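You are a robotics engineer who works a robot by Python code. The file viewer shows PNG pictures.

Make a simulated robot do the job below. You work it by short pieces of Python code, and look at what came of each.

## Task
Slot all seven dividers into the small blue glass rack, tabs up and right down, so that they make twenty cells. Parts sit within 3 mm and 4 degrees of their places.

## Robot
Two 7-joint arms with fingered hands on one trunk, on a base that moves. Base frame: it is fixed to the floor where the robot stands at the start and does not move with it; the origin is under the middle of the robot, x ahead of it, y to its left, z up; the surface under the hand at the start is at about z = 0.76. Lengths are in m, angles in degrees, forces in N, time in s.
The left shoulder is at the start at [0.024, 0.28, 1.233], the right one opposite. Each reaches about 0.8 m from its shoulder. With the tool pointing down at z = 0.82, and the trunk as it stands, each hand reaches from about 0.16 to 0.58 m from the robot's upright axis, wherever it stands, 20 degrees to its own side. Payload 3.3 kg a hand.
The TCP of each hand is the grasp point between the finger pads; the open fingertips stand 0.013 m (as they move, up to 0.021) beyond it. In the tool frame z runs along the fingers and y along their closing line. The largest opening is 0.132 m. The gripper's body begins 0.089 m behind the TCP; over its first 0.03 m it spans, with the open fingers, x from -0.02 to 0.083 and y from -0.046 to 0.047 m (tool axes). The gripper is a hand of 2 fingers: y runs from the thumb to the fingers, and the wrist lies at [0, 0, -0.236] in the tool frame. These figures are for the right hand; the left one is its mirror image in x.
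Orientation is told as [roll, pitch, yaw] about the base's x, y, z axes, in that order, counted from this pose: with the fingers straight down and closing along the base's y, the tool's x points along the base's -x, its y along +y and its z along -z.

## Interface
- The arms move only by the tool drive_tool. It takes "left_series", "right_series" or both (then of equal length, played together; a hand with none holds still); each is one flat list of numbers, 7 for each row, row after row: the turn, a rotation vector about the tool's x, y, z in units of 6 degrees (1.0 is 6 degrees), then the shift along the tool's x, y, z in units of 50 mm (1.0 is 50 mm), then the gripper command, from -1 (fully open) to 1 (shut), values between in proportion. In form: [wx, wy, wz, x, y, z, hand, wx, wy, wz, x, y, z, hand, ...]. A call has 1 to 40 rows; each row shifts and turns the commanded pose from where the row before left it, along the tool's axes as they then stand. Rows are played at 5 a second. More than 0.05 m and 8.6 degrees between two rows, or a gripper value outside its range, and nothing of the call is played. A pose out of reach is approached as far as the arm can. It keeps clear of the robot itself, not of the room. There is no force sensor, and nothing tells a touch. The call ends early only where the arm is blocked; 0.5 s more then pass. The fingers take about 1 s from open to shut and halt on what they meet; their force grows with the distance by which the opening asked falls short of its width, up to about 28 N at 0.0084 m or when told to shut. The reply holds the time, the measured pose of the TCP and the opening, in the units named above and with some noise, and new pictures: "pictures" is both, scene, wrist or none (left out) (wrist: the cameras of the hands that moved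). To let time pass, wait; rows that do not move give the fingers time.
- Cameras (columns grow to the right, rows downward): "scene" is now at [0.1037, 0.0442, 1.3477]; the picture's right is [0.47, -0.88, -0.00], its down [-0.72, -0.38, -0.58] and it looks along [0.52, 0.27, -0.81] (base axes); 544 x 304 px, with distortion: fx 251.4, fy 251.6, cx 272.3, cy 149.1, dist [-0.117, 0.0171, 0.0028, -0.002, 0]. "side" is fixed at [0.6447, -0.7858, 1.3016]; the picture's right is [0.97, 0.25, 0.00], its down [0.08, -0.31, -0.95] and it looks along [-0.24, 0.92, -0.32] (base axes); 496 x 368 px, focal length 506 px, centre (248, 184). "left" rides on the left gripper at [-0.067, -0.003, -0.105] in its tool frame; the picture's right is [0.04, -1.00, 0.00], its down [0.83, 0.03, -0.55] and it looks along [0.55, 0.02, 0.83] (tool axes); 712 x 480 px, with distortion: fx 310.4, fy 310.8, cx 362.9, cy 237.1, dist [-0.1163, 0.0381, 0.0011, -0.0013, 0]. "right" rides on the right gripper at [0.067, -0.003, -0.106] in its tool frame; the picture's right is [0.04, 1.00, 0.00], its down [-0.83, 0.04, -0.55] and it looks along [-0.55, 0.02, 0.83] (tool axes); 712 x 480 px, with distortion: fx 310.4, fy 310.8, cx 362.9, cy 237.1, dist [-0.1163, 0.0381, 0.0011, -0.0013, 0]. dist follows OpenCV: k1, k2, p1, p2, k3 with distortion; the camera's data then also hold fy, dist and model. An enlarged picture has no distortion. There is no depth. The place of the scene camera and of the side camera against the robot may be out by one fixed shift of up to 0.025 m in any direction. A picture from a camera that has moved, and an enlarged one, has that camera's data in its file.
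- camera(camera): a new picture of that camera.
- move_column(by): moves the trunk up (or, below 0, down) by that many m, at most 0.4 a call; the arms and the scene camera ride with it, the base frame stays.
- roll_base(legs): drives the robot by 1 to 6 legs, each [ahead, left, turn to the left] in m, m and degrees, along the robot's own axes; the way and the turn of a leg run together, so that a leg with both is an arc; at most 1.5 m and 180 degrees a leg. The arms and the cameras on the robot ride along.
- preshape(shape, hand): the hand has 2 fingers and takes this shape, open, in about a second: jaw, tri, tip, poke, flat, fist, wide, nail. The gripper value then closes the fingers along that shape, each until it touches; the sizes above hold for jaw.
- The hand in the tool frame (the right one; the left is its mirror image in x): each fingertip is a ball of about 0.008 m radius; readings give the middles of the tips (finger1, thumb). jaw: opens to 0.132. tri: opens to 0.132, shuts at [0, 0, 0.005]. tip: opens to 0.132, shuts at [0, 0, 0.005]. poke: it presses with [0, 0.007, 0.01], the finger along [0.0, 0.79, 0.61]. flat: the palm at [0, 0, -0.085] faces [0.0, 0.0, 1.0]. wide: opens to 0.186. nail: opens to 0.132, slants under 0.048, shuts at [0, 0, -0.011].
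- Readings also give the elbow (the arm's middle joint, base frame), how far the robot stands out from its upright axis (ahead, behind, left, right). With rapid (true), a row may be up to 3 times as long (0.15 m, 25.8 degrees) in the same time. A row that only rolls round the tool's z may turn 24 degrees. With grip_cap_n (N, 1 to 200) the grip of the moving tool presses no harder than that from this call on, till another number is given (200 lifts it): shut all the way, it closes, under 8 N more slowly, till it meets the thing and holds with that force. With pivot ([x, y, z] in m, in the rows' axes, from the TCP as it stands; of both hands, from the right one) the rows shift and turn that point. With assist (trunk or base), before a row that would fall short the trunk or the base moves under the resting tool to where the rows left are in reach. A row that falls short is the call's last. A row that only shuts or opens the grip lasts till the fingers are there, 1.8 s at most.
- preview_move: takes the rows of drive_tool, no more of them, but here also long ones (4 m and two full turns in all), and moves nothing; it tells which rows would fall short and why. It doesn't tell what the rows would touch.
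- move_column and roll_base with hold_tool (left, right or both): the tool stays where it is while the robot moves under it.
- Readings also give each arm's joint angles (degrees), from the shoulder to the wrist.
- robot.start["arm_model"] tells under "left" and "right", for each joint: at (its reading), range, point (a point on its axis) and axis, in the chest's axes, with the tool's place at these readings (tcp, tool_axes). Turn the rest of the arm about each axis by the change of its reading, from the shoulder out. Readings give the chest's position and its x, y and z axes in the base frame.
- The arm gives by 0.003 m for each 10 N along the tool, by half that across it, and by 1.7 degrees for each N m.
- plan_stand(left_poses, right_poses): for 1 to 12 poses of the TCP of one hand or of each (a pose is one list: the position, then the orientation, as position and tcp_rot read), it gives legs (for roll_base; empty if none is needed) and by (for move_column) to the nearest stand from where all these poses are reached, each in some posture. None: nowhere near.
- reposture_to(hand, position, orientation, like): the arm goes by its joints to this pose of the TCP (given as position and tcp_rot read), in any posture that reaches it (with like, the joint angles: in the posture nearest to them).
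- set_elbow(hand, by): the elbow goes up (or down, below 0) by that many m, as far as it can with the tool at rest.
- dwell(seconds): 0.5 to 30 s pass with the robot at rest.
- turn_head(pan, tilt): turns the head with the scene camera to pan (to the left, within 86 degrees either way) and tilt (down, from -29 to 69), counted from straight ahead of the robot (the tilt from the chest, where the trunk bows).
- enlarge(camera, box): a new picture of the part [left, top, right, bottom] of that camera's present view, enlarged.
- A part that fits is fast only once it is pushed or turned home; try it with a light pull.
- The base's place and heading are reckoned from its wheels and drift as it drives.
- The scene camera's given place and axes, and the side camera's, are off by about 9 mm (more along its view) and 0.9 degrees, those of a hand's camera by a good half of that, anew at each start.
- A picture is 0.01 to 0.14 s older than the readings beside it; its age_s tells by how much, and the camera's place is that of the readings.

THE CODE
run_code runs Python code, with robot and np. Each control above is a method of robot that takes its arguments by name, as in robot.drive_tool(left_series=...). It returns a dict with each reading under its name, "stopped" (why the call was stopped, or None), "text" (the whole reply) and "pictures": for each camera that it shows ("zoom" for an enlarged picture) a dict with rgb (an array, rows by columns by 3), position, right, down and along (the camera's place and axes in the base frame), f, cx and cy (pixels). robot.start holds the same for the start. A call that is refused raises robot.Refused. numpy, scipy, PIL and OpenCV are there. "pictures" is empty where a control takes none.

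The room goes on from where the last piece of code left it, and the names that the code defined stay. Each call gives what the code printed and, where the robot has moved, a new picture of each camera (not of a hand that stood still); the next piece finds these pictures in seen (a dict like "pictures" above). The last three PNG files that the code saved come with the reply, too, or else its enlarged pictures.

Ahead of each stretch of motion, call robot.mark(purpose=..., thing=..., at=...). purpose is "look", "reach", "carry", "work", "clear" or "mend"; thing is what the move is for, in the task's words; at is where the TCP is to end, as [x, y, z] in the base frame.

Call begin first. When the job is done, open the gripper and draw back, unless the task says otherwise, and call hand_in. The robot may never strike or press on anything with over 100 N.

Request:
begin()

```text
The code runs in /workdir/runs/start0.
clock: 0.0
left_position: [0.3205, 0.3331, 1.0383]
left_tcp_rot: [0.1, 0.1, 0.0]
left_gripper_width: 0.132
left_shape: jaw
left_fingertips: [[0.0003, 0.074, 0.0045], [-0.0001, -0.074, 0.0044]]
left_joint angles: [130.1, 51.9, -113.8, 124.0, -83.7, 23.6, -111.5]
left_elbow: [0.1873, 0.4951, 1.3507]
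right_position: [0.3528, -0.4121, 1.0581]
right_tcp_rot: [0.0, 0.0, 0.1]
right_gripper_width: 0.1321
right_shape: jaw
right_fingertips: [[-0.0004, 0.0741, 0.0047], [0.0, -0.0735, 0.0049]]
right_joint angles: [-30.4, 132.6, 32.5, 108.4, -70.9, 30.9, 47.0]
right_elbow: [0.1544, -0.4844, 1.3976]
trunk travel left (down, up): [-0.514, 0.247]
robot x, y, heading: [0.0001, -0.001, 0.1]
stands out: [0.412, 0.28, 0.562, 0.562]
chest position: [0.0075, 0.0004, 1.2319]
chest axes: [[0.9998, 0.0, -0.0199], [0.0, 1.0, 0.0002], [0.0199, -0.0002, 0.9998]]
head pan, tilt: [27.8, 54.1]
at 0 s; pictures: scene, right, left, side
```

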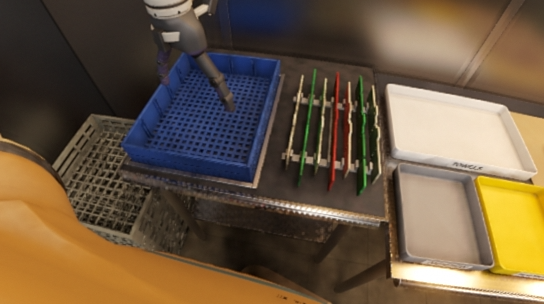

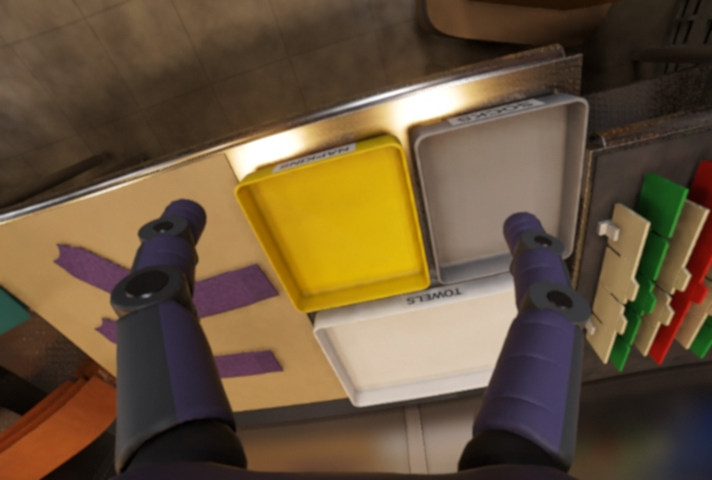

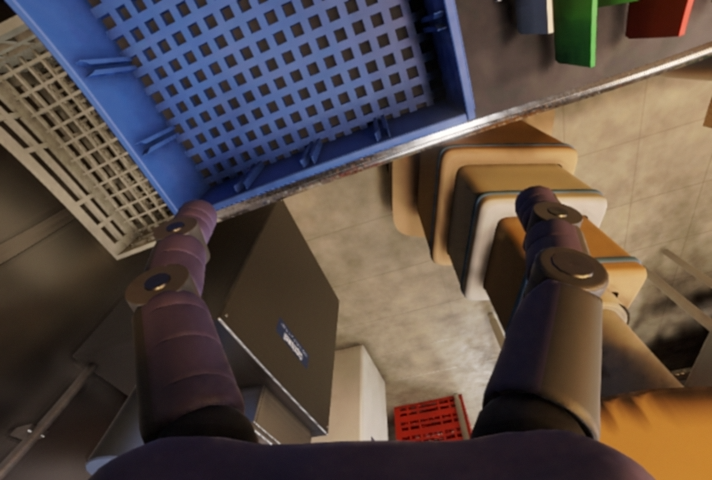

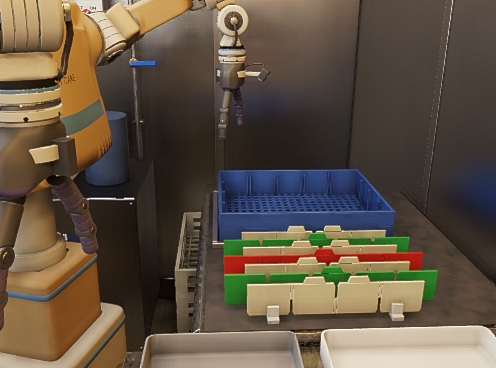

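```python
import json, cv2
from PIL import Image
print(robot.start.keys())
print(robot.start['arm_model'])
for k,p in robot.start['pictures'].items():
    print(k,{a:(b if a!='rgb' else b.shape) for a,b in p.items()})
r1=robot.enlarge(camera='side',box=[200,150,450,340])
r2=robot.enlarge(camera='scene',box=[270,55,400,205])
r3=robot.enlarge(camera='scene',box=[110,40,300,200])
print(r1['text'])
for r in (r1,r2,r3):
    print({a:(b if a!='rgb' else b.shape) for a,b in r['pictures']['zoom'].items()})
```

```text
dict_keys(['stopped', 'text', 'clock', 'left_position', 'left_tcp_rot', 'left_gripper_width', 'left_shape', 'left_fingertips', 'left_joint angles', 'left_elbow', 'right_position', 'right_tcp_rot', 'right_gripper_width', 'right_shape', 'right_fingertips', 'right_joint angles', 'right_elbow', 'trunk travel left (down, up)', 'robot x, y, heading', 'stands out', 'chest position', 'chest axes', 'head pan, tilt', 'pictures', 'arm_model'])
{'left': {'at': [130.12, 51.92, -113.76, 124.0, -83.72, 23.62, -111.55], 'range': [[-66.0, 170.0], [-23.0, 147.0], [-147.0, 147.0], [2.0, 144.0], [-84.0, 84.0], [-115.0, 115.0], [-172.0, 172.0]], 'point': [[0.0162, 0.2144, 0.0009], [0.0162, 0.2804, 0.0009], [0.0572, 0.3492, 0.0357], [0.1761, 0.4937, 0.1215], [0.2808, 0.3234, 0.1153], [0.3086, 0.3338, 0.051], [0.3098, 0.3338, -0.004]], 'axis': [[0.0, -1.0, 0.0002], [-0.6467, 0.0001, 0.7627], [-0.4704, -0.7872, -0.3988], [0.3501, 0.2483, -0.9032], [-0.843, -0.3369, -0.4194], [-0.3677, 0.9299, -0.008], [-0.022, -0.0001, 0.9998]], 'slides': [False, False, False, False, False, False, False], 'tcp': [0.3138, 0.3338, -0.1853], 'tool_axes': [[-0.9998, -0.0006, -0.022], [-0.0006, 1.0, 0.0001], [0.022, 0.0001, -0.9998]]}, 'right': {'at': [-30.41, 132.56, 32.48, 108.39, -70.9, 30.86, 47.01], 'range':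 [[-66.0, 170.0], [-23.0, 147.0], [-147.0, 147.0], [2.0, 144.0], [-84.0, 84.0], [-115.0, 115.0], [-172.0, 172.0]], 'point': [[0.0162, -0.214, 0.0009], [0.0162, -0.28, 0.001], [0.0459, -0.3444, 0.052], [0.1416, -0.4842, 0.1688], [0.3121, -0.3865, 0.1316], [0.3401, -0.4113, 0.0716], [0.3415, -0.4114, 0.0166]], 'axis': [[0.0, -1.0, 0.0002], [-0.864, 0.0001, 0.5035], [0.3405, -0.7365, 0.5845], [-0.1511, 0.5707, 0.8071], [0.6159, -0.5843, 0.5284], [0.6812, 0.7319, 0.0154], [0.0239, -0.0012, -0.9997]], 'slides': [False, False, False, False, False, False, False], 'tcp': [0.3458, -0.4116, -0.1647], 'tool_axes': [[-0.9997, -0.0007, -0.0239], [-0.0007, 1.0, -0.0012], [0.0239, -0.0012, -0.9997]]}}
scene {'position': array([0.1037, 0.0442, 1.3477]), 'right': array([ 0.4668, -0.8844, -0.0016]), 'down': array([-0.7183, -0.378 , -0.5841]), 'along': array([ 0.5159,  0.2738, -0.8117]), 'f': 251.4, 'cx': 272.3, 'cy': 149.1, 'fy': 251.6, 'dist': array([-0.117 ,  0.0171,  0.0028, -0.002 ,  0.    ]), 'model': 'radial', 'age_s': 0.042, 'rgb': (304, 544, 3)}
right {'position': array([ 0.2863, -0.414 ,  1.1648]), 'right': array([-4.080e-02,  9.991e-01, -5.000e-04]), 'down': array([0.8318, 0.0343, 0.554 ]), 'along': array([ 0.5536,  0.0223, -0.8325]), 'f': 310.4, 'cx': 362.9, 'cy': 237.1, 'fy': 310.8, 'dist': array([-0.1163,  0.0381,  0.0011, -0.0013,  0.    ]), 'model': 'radial', 'age_s': 0.051, 'rgb': (480, 712, 3)}
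left {'position': array([0.3875, 0.3298, 1.1435]), 'right': array([-4.060e-02, -9.992e-01, -3.000e-04]), 'down': array([-0.8321,  0.0337,  0.5535]), 'along': array([-0.5531,  0.0228, -0.8328]), 'f': 310.4, 'cx': 362.9, 'cy': 237.1, 'fy': 310.8, 'dist': array([-0.1163,  0.0381,  0.0011, -0.0013,  0.    ]), 'model': 'radial', 'age_s': 0.044, 'rgb': (480, 712, 3)}
side {'position': array([ 0.6447, -0.7858,  1.3016]), 'right': array([0.9686, 0.2487, 0.    ]), 'down': array([ 0.0808, -0.3147, -0.9458]), 'along': array([-0.2352,  0.9161, -0.3249]), 'f': 505.5, 'cx': 248.0, 'cy': 184.0, 'age_s': 0.095, 'rgb': (368, 496, 3)}
1.94 times; it has an f, cx and cy of its own
{'position': array([ 0.6447, -0.7858,  1.3016]), 'right': array([0.9686, 0.2487, 0.    ]), 'down': array([ 0.0808, -0.3147, -0.9458]), 'along': array([-0.2352,  0.9161, -0.3249]), 'f': 979.1, 'cx': 98.9, 'cy': 65.9, 'age_s': 0.095, 'rgb': (368, 496, 3)}
{'position': array([0.1037, 0.0442, 1.3477]), 'right': array([ 0.4668, -0.8844, -0.0016]), 'down': array([-0.7183, -0.378 , -0.5841]), 'along': array([ 0.5159,  0.2738, -0.8117]), 'f': 490.5, 'cx': 142.3, 'cy': 194.2, 'age_s': 0.042, 'rgb': (307, 544, 3)}
{'position': array([0.1037, 0.0442, 1.3477]), 'right': array([ 0.4668, -0.8844, -0.0016]), 'down': array([-0.7183, -0.378 , -0.5841]), 'along': array([ 0.5159,  0.2738, -0.8117]), 'f': 450.2, 'cx': 402.8, 'cy': 211.7, 'age_s': 0.042, 'rgb': (307, 544, 3)}
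at 0 s; pictures: 002_zoom.png, 003_zoom.png, 004_zoom.png
```

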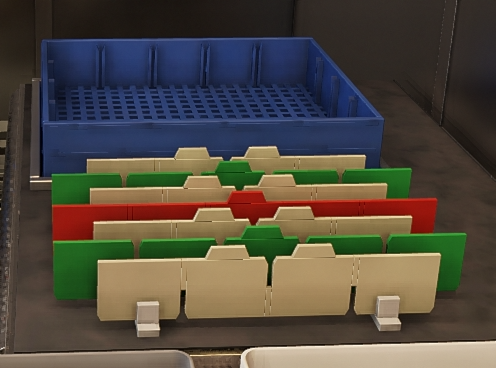

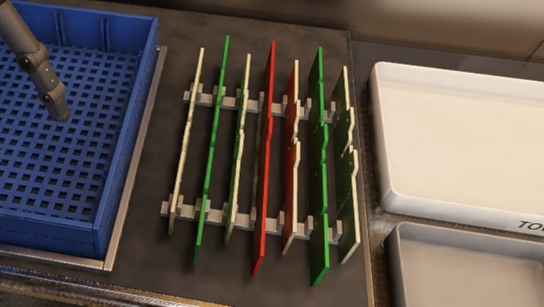

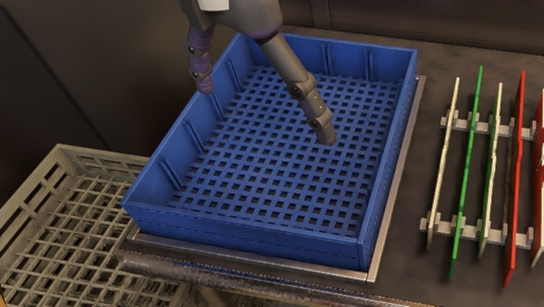

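```python
def save(p,name,scale=2):
    im=Image.fromarray(np.asarray(p['rgb']).astype(np.uint8))
    im=im.resize((int(im.width*scale),int(im.height*scale)),Image.LANCZOS); im.save(name)
Z={}
def zoom(cam,box,name=None,scale=2):
    r=robot.enlarge(camera=cam,box=box); p=r['pictures']['zoom']
    if name: save(p,name+'.png',scale); Z[name]=p
    return p
zoom('side',[215,215,335,335],'a')
zoom('side',[325,215,445,335],'b')
zoom('side',[270,220,360,320],'c')
```

```text
at 0 s; pictures: a.png, b.png, c.png
```

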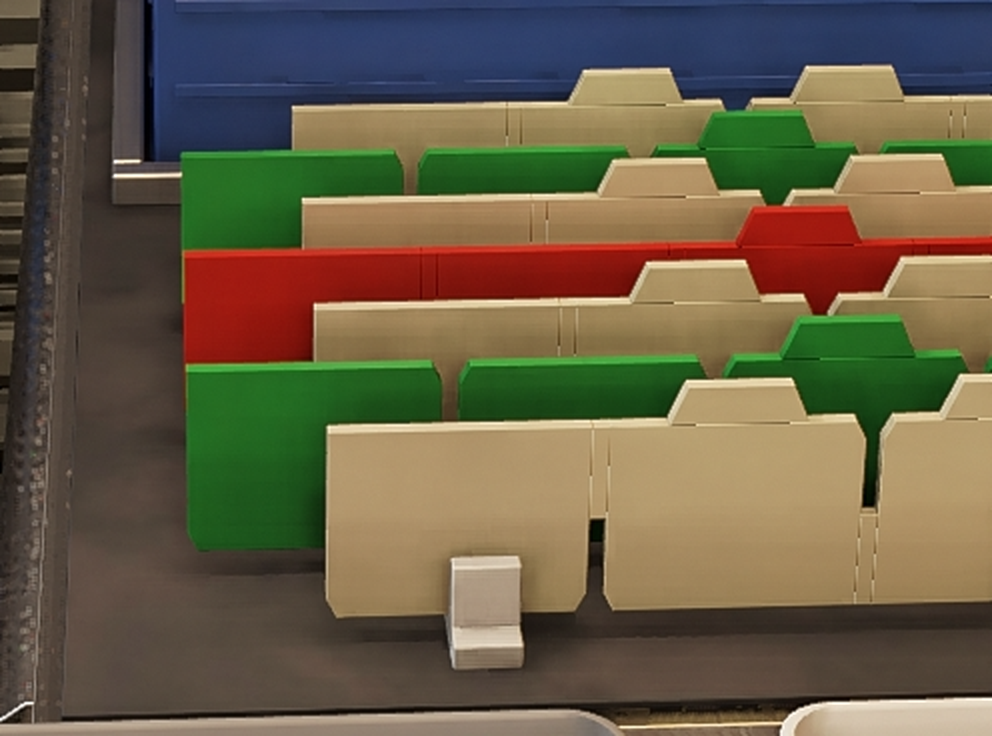

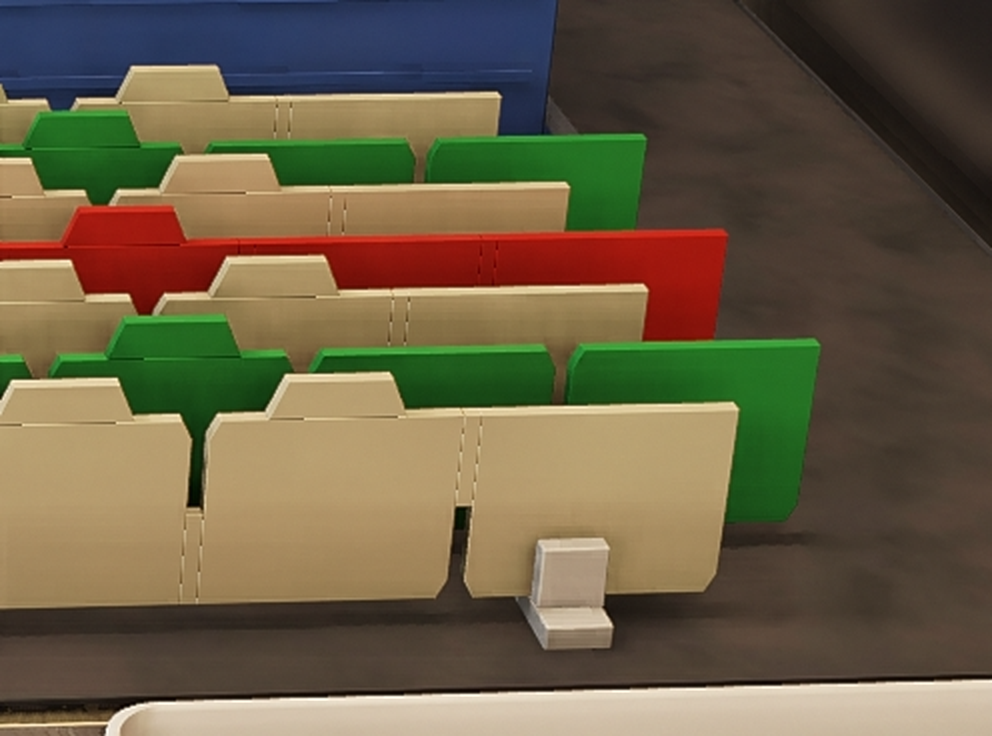

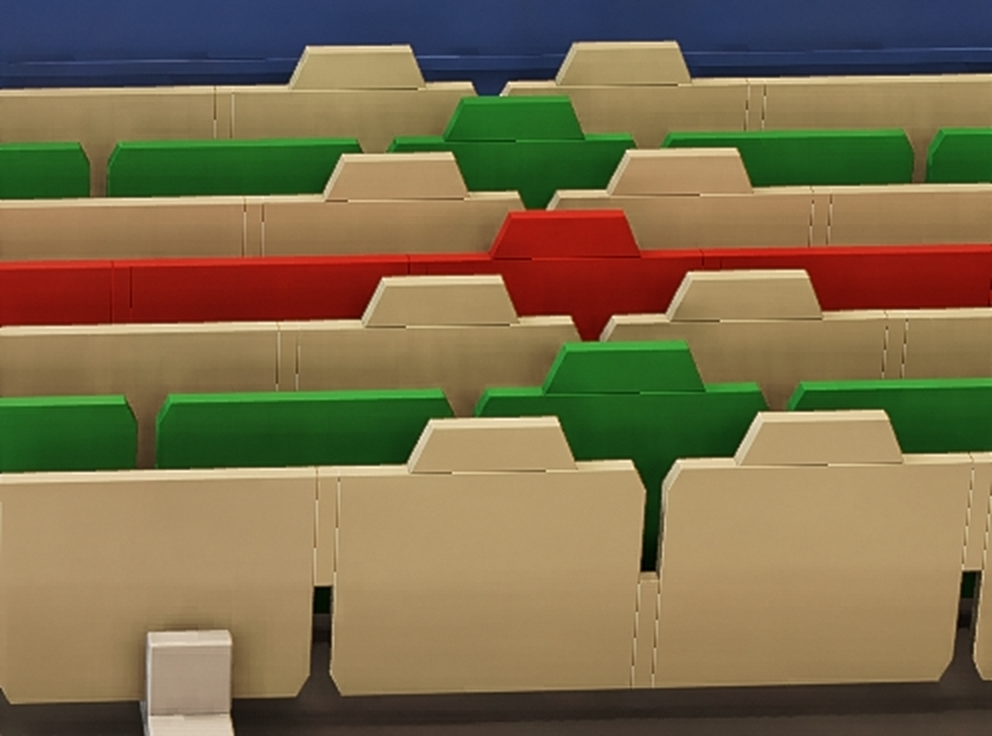

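```python
def cam_axes(p): return np.array([p['right'],p['down'],p['along']],float)
def ray(p,uv):
    u,v=uv
    fy=p.get('fy',p['f'])
    if 'dist' in p and p['dist'] is not None and np.any(p['dist']):
        K=np.array([[p['f'],0,p['cx']],[0,fy,p['cy']],[0,0,1.]])
        x,y=cv2.undistortPointsIter(np.array([[[u,v]]],float),K,np.array(p['dist'],float),None,None,(3,50,1e-10))[0,0]
    else:
        x,y=(u-p['cx'])/p['f'],(v-p['cy'])/fy
    d=cam_axes(p).T@np.array([x,y,1.]); return np.array(p['position'],float),d/np.linalg.norm(d)
def onz(p,uv,z):
    o,d=ray(p,uv); return o+d*(z-o[2])/d[2]
def proj(p,P):
    P=np.atleast_2d(np.array(P,float)); c=(P-p['position'])@cam_axes(p).T
    x,y=c[:,0]/c[:,2],c[:,1]/c[:,2]
    if 'dist' in p and p['dist'] is not None:
        k1,k2,p1,p2,k3=p['dist']; r2=x*x+y*y; s=1+k1*r2+k2*r2*r2+k3*r2**3
        x,y=x*s+2*p1*x*y+p2*(r2+2*x*x), y*s+p1*(r2+2*y*y)+2*p2*x*y
    return np.stack([p['f']*x+p['cx'],p.get('fy',p['f'])*y+p['cy']],1)
def tri(*obs):
    A=np.zeros((3,3));b=np.zeros(3)
    rs=[ray(p,uv) for p,uv in obs]
    for o,d in rs:
        M=np.eye(3)-np.outer(d,d);A+=M;b+=M@o
    X=np.linalg.solve(A,b)
    return X,[float(np.linalg.norm(np.cross(X-o,d))) for o,d in rs]
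np.set_printoptions(precision=4,suppress=True)
zoom('side',[208,160,308,250],'d')
zoom('side',[305,160,405,250],'e')
zoom('left',[0,0,500,250],'f')
```

```text
at 0 s; pictures: d.png, e.png, f.png
```

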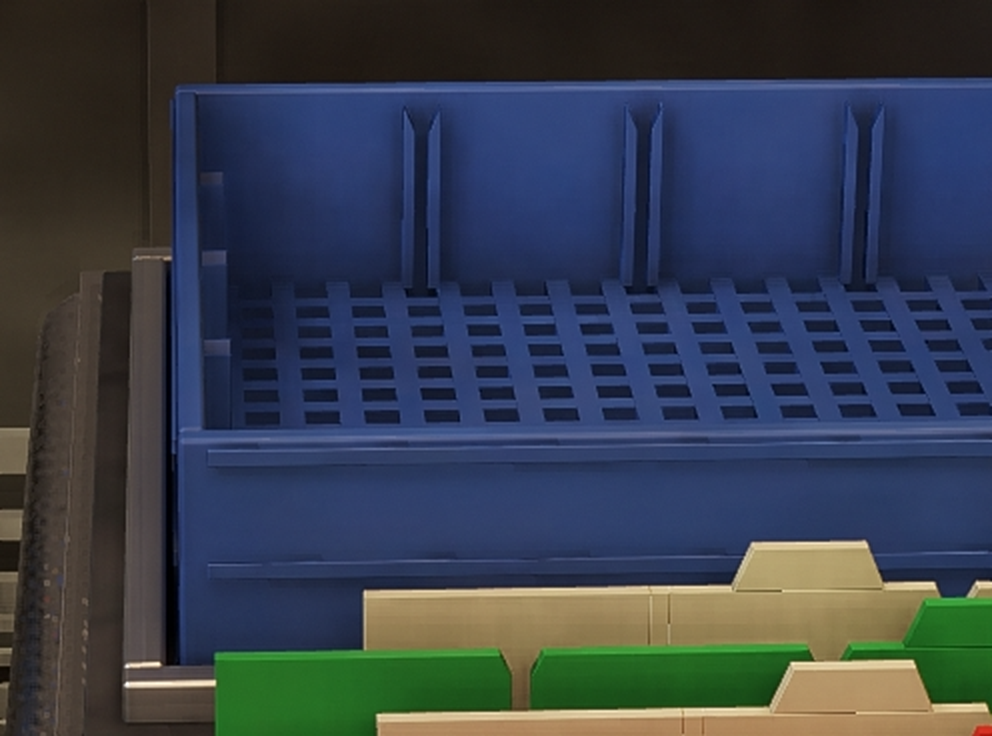

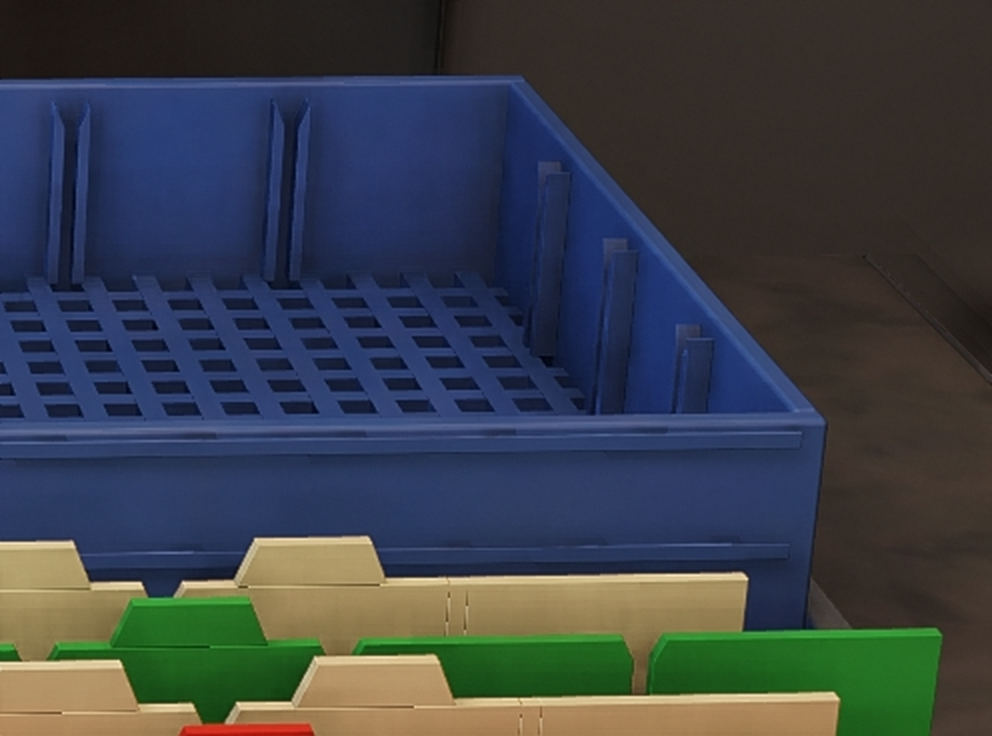

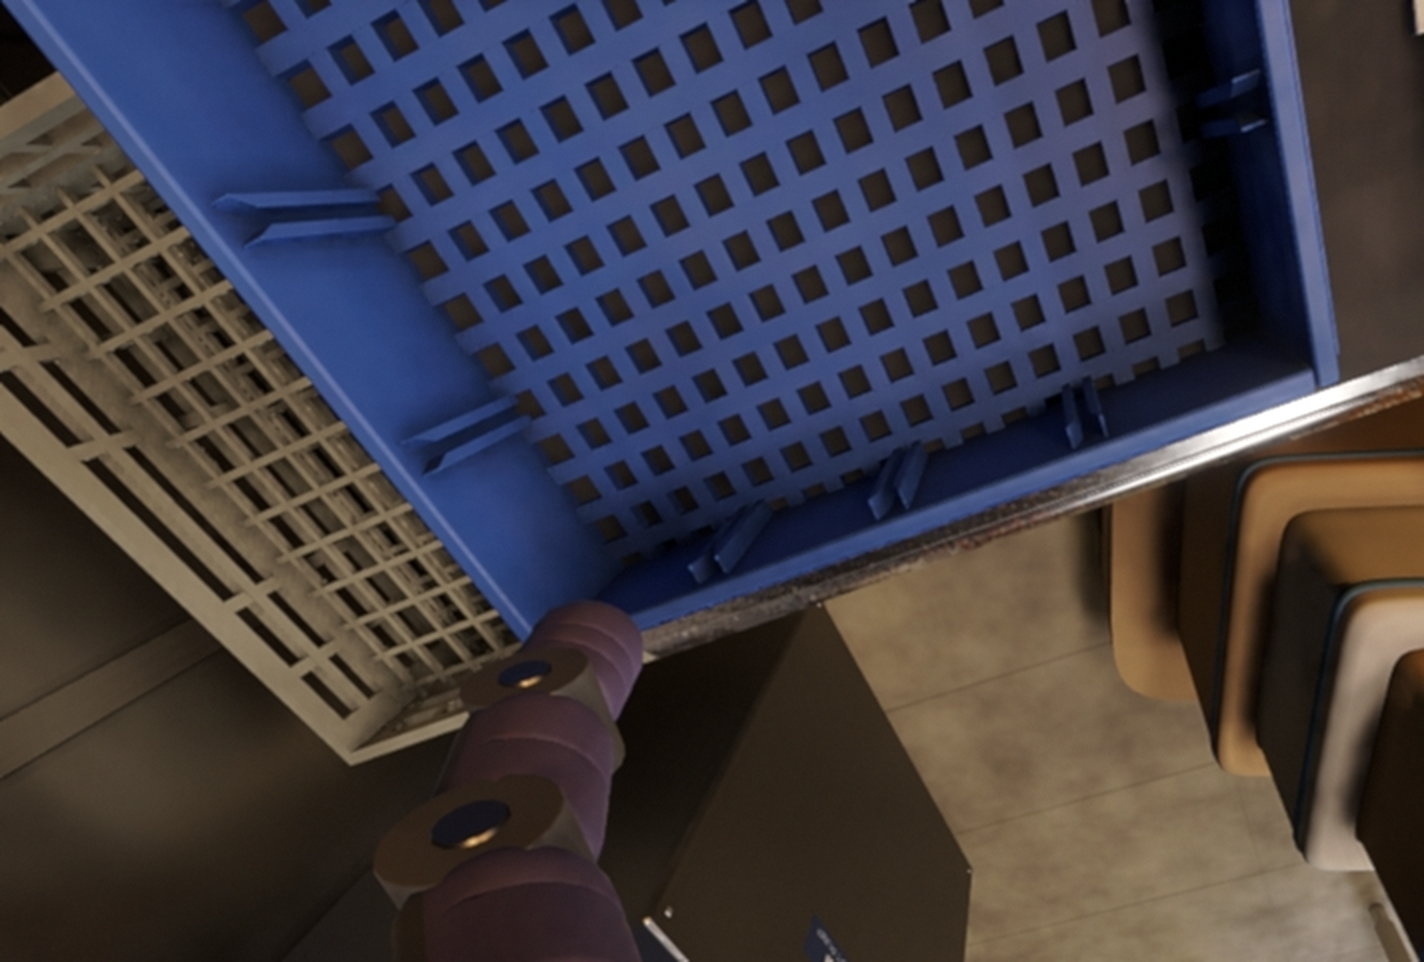

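```python
zoom('scene',[115,110,275,200],'g')
zoom('scene',[160,40,300,120],'h')
zoom('scene',[275,60,395,200],'i')
```

```text
at 0 s; pictures: g.png, h.png, i.png
```

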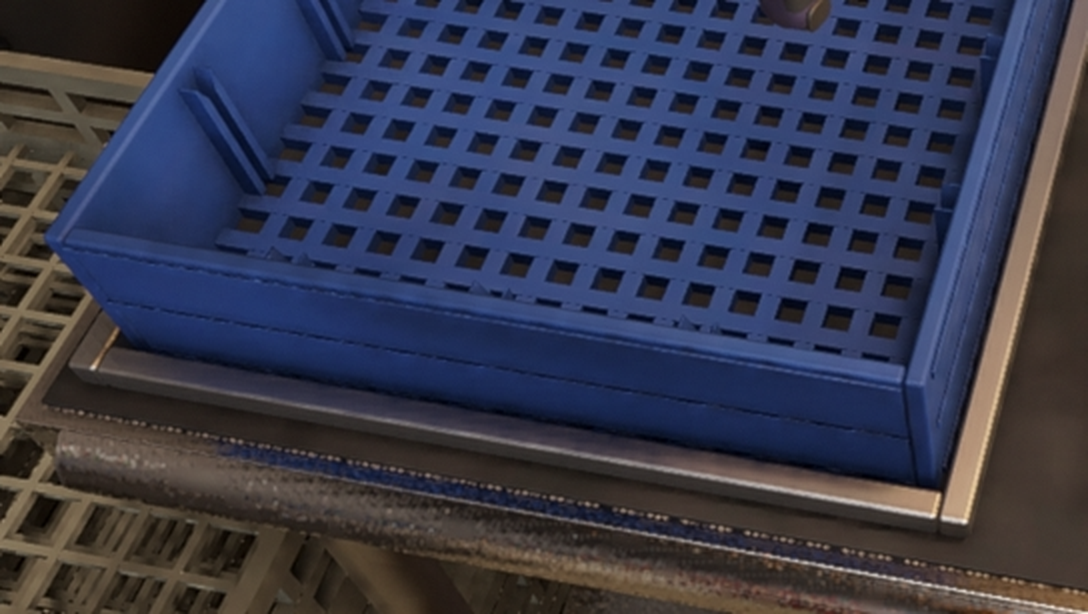

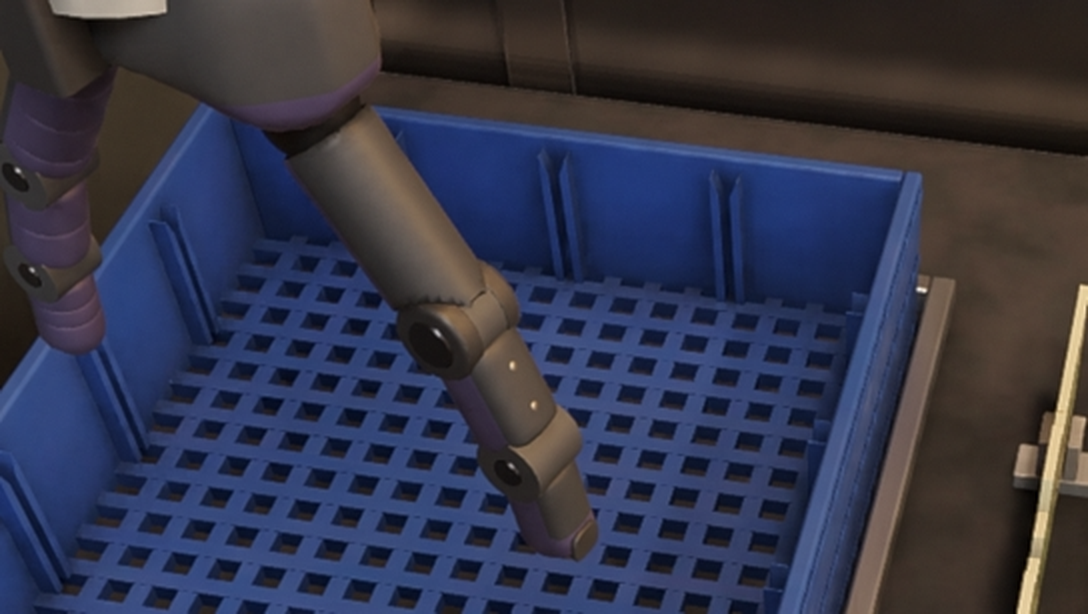

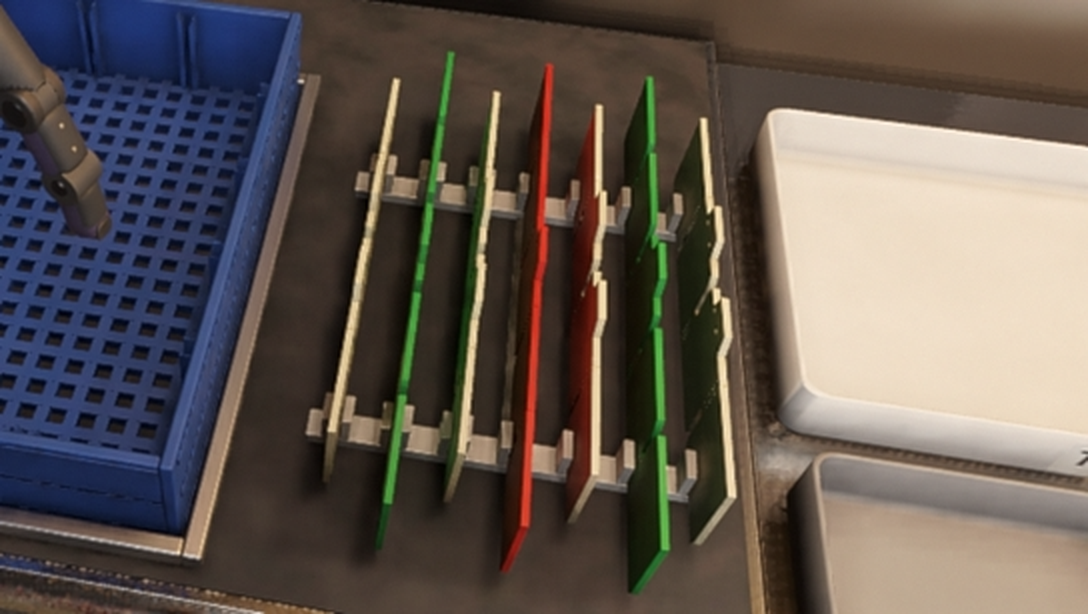

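```python
def O(n,u,v,s=2): return (Z[n],(u/s,v/s))
C={}
C['NR']=tri(O('g',925,388),O('d',180,432))
C['NRl']=tri(O('g',925,388),O('f',1337,385))
C['NRls']=tri(O('d',180,432),O('f',1337,385))
C['NL']=tri(O('g',47,237),O('d',176,87))
C['FR']=tri(O('h',921,174),O('e',826,421))
C['FL']=tri(O('h',203,103),O('e',522,76))
for k,v in C.items(): print(k,v)
# dividers' top corners near / far
near_i=[(333,428),(386,503),(461,455),(524,527),(595,474),(665,548),(731,497)]
far_i=[(396,79),(451,53),(497,92),(549,65),(599,105),(650,77),(704,119)]
near_a=[(292,105),(181,153),(302,200),(184,254),(314,306),(187,367),(327,428)]
far_b=[(499,94),(646,136),(569,184),(726,232),(647,286),(820,341),(738,405)]
for i in range(7):
    a,ea=tri(O('i',*near_i[i]),O('a',*near_a[i])); b,eb=tri(O('i',*far_i[i]),O('b',*far_b[i]))
    print(i,a,b,np.round(ea[0],4),np.round(eb[0],4),'len',np.linalg.norm(b-a),'ang',np.degrees(np.arctan2(*(b-a)[1::-1])),'mid',(a+b)/2)
```

```text
NR (array([0.3278, 0.2177, 0.8776]), [0.008267645720697762, 0.008267645720697487])
NRl (array([0.3311, 0.2302, 0.8743]), [0.008666307041439307, 0.008666307041439149])
NRls (array([0.3194, 0.2323, 0.8646]), [0.003445982564787987, 0.003445982564787998])
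NL (array([0.2328, 0.5213, 0.8797]), [0.011570483090801777, 0.011570483090801616])
FR (array([0.7086, 0.3361, 0.8757]), [0.009328868691559834, 0.009328868691559656])
FL (array([0.6098, 0.6457, 0.8746]), [0.008209761755490146, 0.008209761755490215])
0 [0.3966 0.1583 0.8653] [0.6879 0.2497 0.8635] 0.0096 0.0089 len 0.3053111125882396 ang 17.411720818147348 mid [0.5422 0.204  0.8644]
1 [0.3696 0.1145 0.8629] [0.7357 0.2271 0.8627] 0.0086 0.0083 len 0.38295872161912414 ang 17.096940707225606 mid [0.5527 0.1708 0.8628]
2 [0.4167 0.0914 0.8622] [0.7098 0.1819 0.8627] 0.008 0.0082 len 0.3067537109544625 ang 17.150165876063834 mid [0.5632 0.1366 0.8624]
3 [0.3911 0.0462 0.8616] [0.7572 0.1598 0.8618] 0.0081 0.008 len 0.38325686951683474 ang 17.246812633021946 mid [0.5742 0.103  0.8617]
4 [0.4388 0.0237 0.8618] [0.7312 0.1145 0.862 ] 0.0082 0.0077 len 0.30625894025732026 ang 17.249620224219083 mid [0.585  0.0691 0.8619]
5 [ 0.413  -0.0216  0.8616] [0.779  0.0919 0.8614] 0.0083 0.0075 len 0.383227914794247 ang 17.21791466518325 mid [0.596  0.0352 0.8615]
6 [ 0.4598 -0.0438  0.8608] [0.7528 0.0463 0.8611] 0.0076 0.007 len 0.30656479615958765 ang 17.092624038074227 mid [0.6063 0.0012 0.8609]
at 0 s; pictures: none, as the robot has not moved
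```

```python
zoom('side',[0,180,260,368],'j')
zoom('scene',[130,160,420,304],'k')
zoom('left',[370,90,712,400],'l',1.5)
th=np.radians(17.25); U=np.array([np.cos(th),np.sin(th),0]);V=np.array([-np.sin(th),np.cos(th),0]);EZ=np.array([0,0,1.])
def W(u,v,z): return u*U+v*V+z*EZ
def uv(P): P=np.array(P); return np.array([P@U,P@V,P[2]])
for k,v in C.items(): print(k,uv(v[0]))
poses=[list(W(0.579,0.034,0.87))+[0,0,17.25],list(W(0.579,-0.179,0.87))+[0,0,17.25],list(W(0.579,-0.179,0.97))+[0,0,17.25],list(W(0.577,0.347,0.97))+[0,0,17.25],list(W(0.577,0.347,0.86))+[0,0,17.25],list(W(0.692,0.271,0.86))+[0,0,107.25],list(W(0.692,0.271,0.97))+[0,0,107.25],list(W(0.462,0.271,0.86))+[0,0,107.25]]
poses=[[float(x) for x in p] for p in poses]
print(robot.plan_stand(left_poses=poses)['text'])
print(robot.plan_stand(right_poses=poses)['text'])
p2=[p[:5]+[p[5]-180 if p[5]>90 else p[5]] for p in poses]
print(robot.plan_stand(left_poses=p2)['text'])
print(robot.plan_stand(right_poses=p2)['text'])
```

```text
NR [0.3776 0.1107 0.8776]
NRl [0.3844 0.1217 0.8743]
NRls [0.3739 0.1271 0.8646]
NL [0.3769 0.4289 0.8797]
FR [0.7764 0.1109 0.8757]
FL [0.7739 0.4358 0.8746]
legs: [[0.075, 0.0, 0.0], [0.0, 0.0, -30.0]]
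by: 0.0
legs: [[0.075, 0.225, 0.0], [0.0, 0.0, 60.0]]
by: 0.0
legs: [[0.075, 0.0, 0.0], [0.0, 0.0, -30.0]]
by: 0.0
legs: [[0.0, 0.15, 0.0], [0.0, 0.0, 90.0]]
by: 0.0
at 0 s; pictures: scene, side, j.png, k.png, l.png
```

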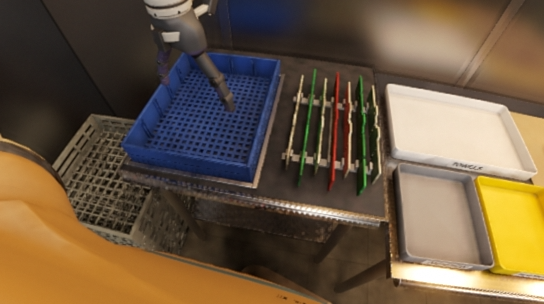

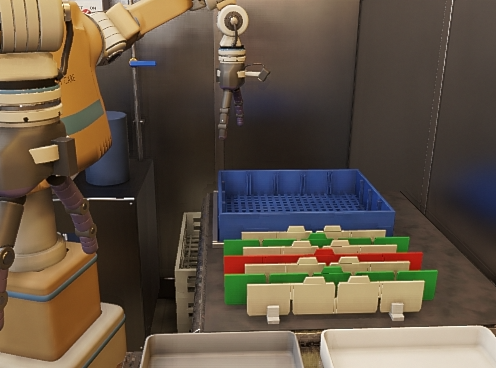

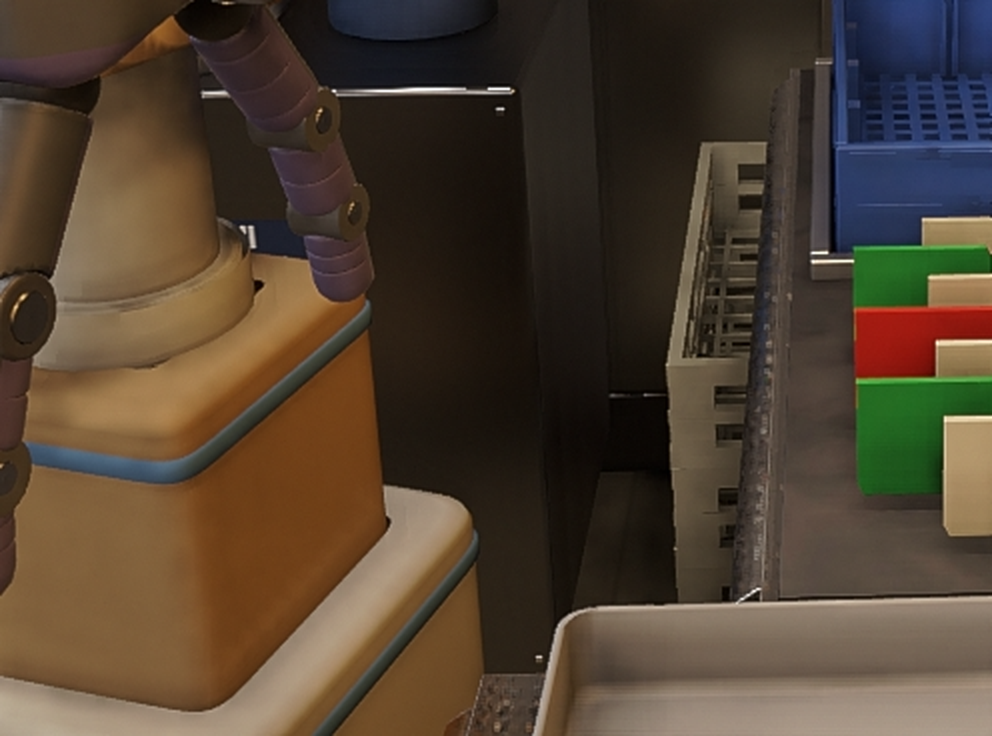

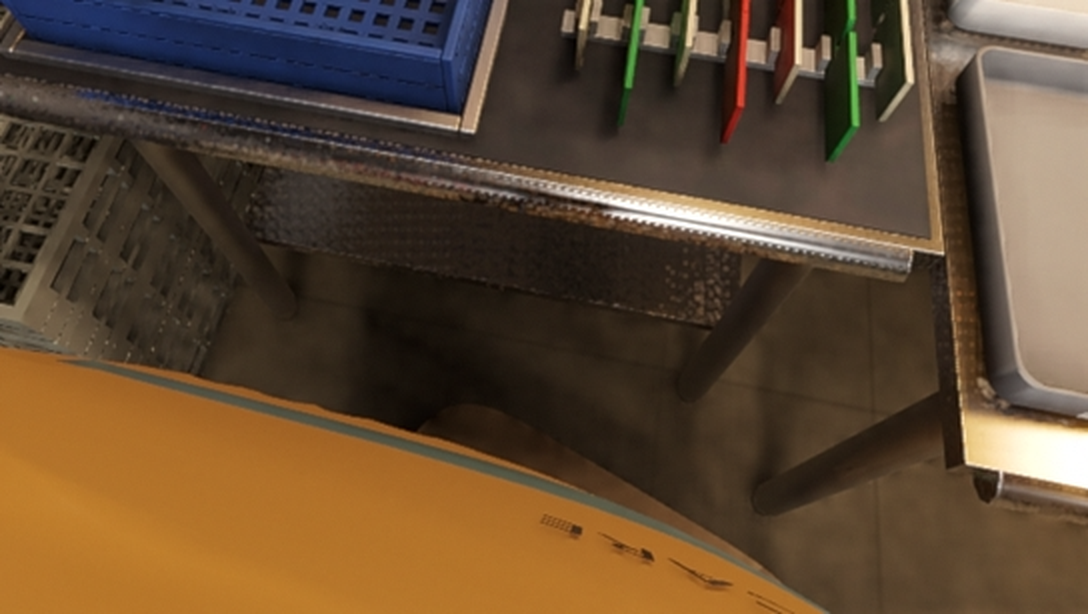

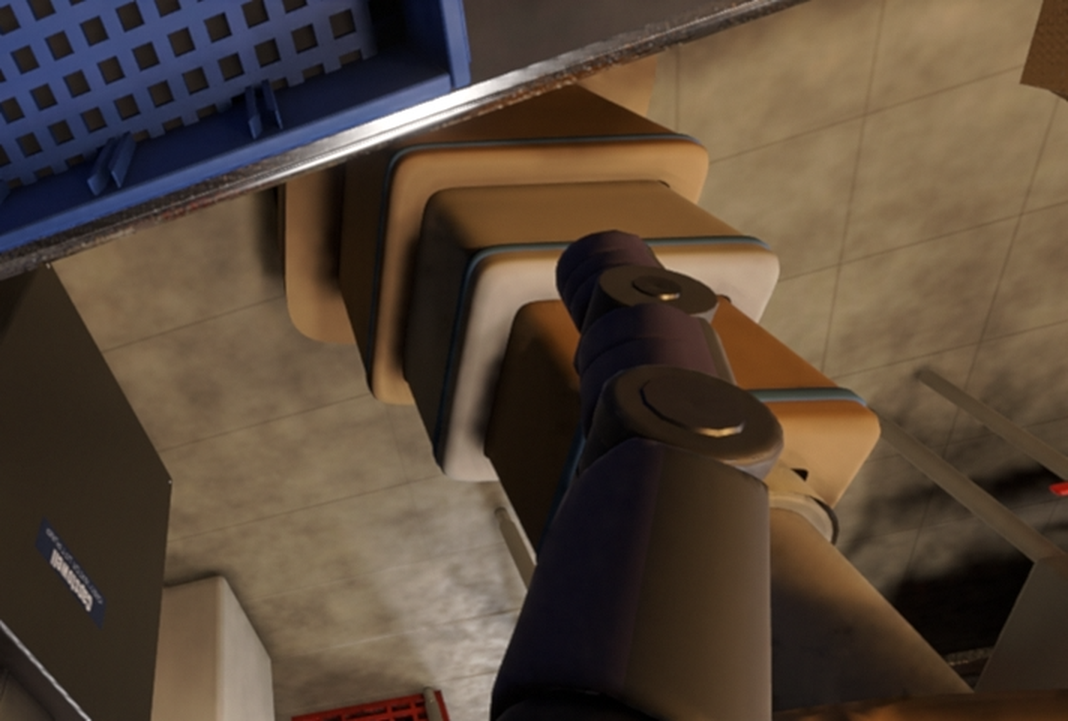

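```python
print('legs',[ (onz(*O('k',u,v),0.0),uv(onz(*O('k',u,v),0.0))) for u,v in [(285,312),(690,395),(765,505)]])
print('table edge',[uv(onz(*O('k',u,v),0.77)) for u,v in [(10,110),(500,200),(905,280),(940,250),(950,468),(1088,500),(990,503)]])
print('base corner', [onz(*O('k',u,v),z) for u,v in [(470,405),(600,470)] for z in (0.05,0.1,0.2)])
print('base l', [onz(*O('l',u,v,1.5),z) for u,v in [(285,250),(320,342),(655,80)] for z in (0.05,0.1,0.2)])
print('box3 corner', tri(O('j',372,308),O('l',590,425,1.5)), tri(O('j',180,475),O('l',862,400,1.5)))
print('box2 corner', tri(O('j',472,540),O('l',475,255,1.5)))
from scipy.spatial.transform import Rotation as Rot
from scipy.optimize import least_squares
AM=robot.start['arm_model']
def fk(hand,q,full=False):
    m=AM[hand]; R=np.eye(3); t=np.zeros(3); pts=[]
    for i in range(7):
        a=np.array(m['axis'][i]);a=a/np.linalg.norm(a);p=np.array(m['point'][i])
        pts.append(R@p+t)
        Ri=Rot.from_rotvec(a*np.radians(q[i]-m['at'][i])).as_matrix()
        t=R@(p-Ri@p)+t; R=R@Ri
    P=R@np.array(m['tcp'])+t; T=R@np.array(m['tool_axes']).T
    return (P,T,pts) if full else (P,T)
R0=np.diag([-1.,1,-1])
def Rrpy(rpy): return Rot.from_euler('xyz',rpy,degrees=True).as_matrix()@R0
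CH_P=np.array(robot.start['chest position']);CH_R=np.array(robot.start['chest axes']).T
P,T=fk('left',AM['left']['at']);print(CH_R@P+CH_P,CH_R@T)
q=list(AM['left']['at'])
for q4 in (2,10,20,30,40,60,90,124):
    q[3]=q4; P,T,pts=fk('left',q,True); print(q4,np.linalg.norm(pts[5]-pts[1]))
```

```text
legs [(array([0.2659, 0.5527, 0.    ]), array([0.4179, 0.449 , 0.    ])), (array([ 0.4441, -0.0359,  0.    ]), array([ 0.4135, -0.166 ,  0.    ])), (array([ 0.3628, -0.1763,  0.    ]), array([ 0.2942, -0.276 ,  0.    ]))]
table edge [array([0.3469, 0.4542, 0.77  ]), array([0.3444, 0.0767, 0.77  ]), array([ 0.3387, -0.1999,  0.77  ]), array([ 0.3639, -0.2246,  0.77  ]), array([ 0.2294, -0.2187,  0.77  ]), array([ 0.227 , -0.2957,  0.77  ]), array([ 0.2151, -0.2397,  0.77  ])]
base corner [array([0.2778, 0.231 , 0.05  ]), array([0.2711, 0.2238, 0.1   ]), array([0.2577, 0.2094, 0.2   ]), array([0.2896, 0.0385, 0.05  ]), array([0.2825, 0.0388, 0.1   ]), array([0.2681, 0.0392, 0.2   ])]
base l [array([-0.1375,  0.2383,  0.05  ]), array([-0.1135,  0.2425,  0.1   ]), array([-0.0655,  0.2509,  0.2   ]), array([-0.3408,  0.1666,  0.05  ]), array([-0.3075,  0.174 ,  0.1   ]), array([-0.2409,  0.189 ,  0.2   ]), array([ 0.1323, -0.3393,  0.05  ]), array([ 0.1439, -0.3087,  0.1   ]), array([ 0.1673, -0.2475,  0.2   ])]
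box3 corner (array([0.0816, 0.0905, 0.7972]), [0.00045291714621452665, 0.00045291714621461697]) (array([ 0.0882, -0.0919,  0.795 ]), [0.004407154373393079, 0.004407154373393072])
box2 corner (array([0.1206, 0.1204, 0.6267]), [0.006732086863557084, 0.00673208686355697])
[0.3175 0.3342 1.0405] [[-1.     -0.0006  0.0021]
 [-0.0006  1.      0.0003]
 [-0.0021  0.0003 -1.    ]]
2 0.5028656516952182
10 0.5050207381337843
20 0.5044197382286864
30 0.500164159248282
40 0.49229115766904397
60 0.46600191272203606
90 0.40223202530558866
124 0.30142881415020695
at 0 s; pictures: none, as the robot has not moved
```

```python
zoom('scene',[120,95,200,175],'m')
zoom('scene',[205,45,290,95],'n')
zoom('left',[230,90,490,215],'o',2)
```

```text
at 0 s; pictures: m.png, n.png, o.png
```

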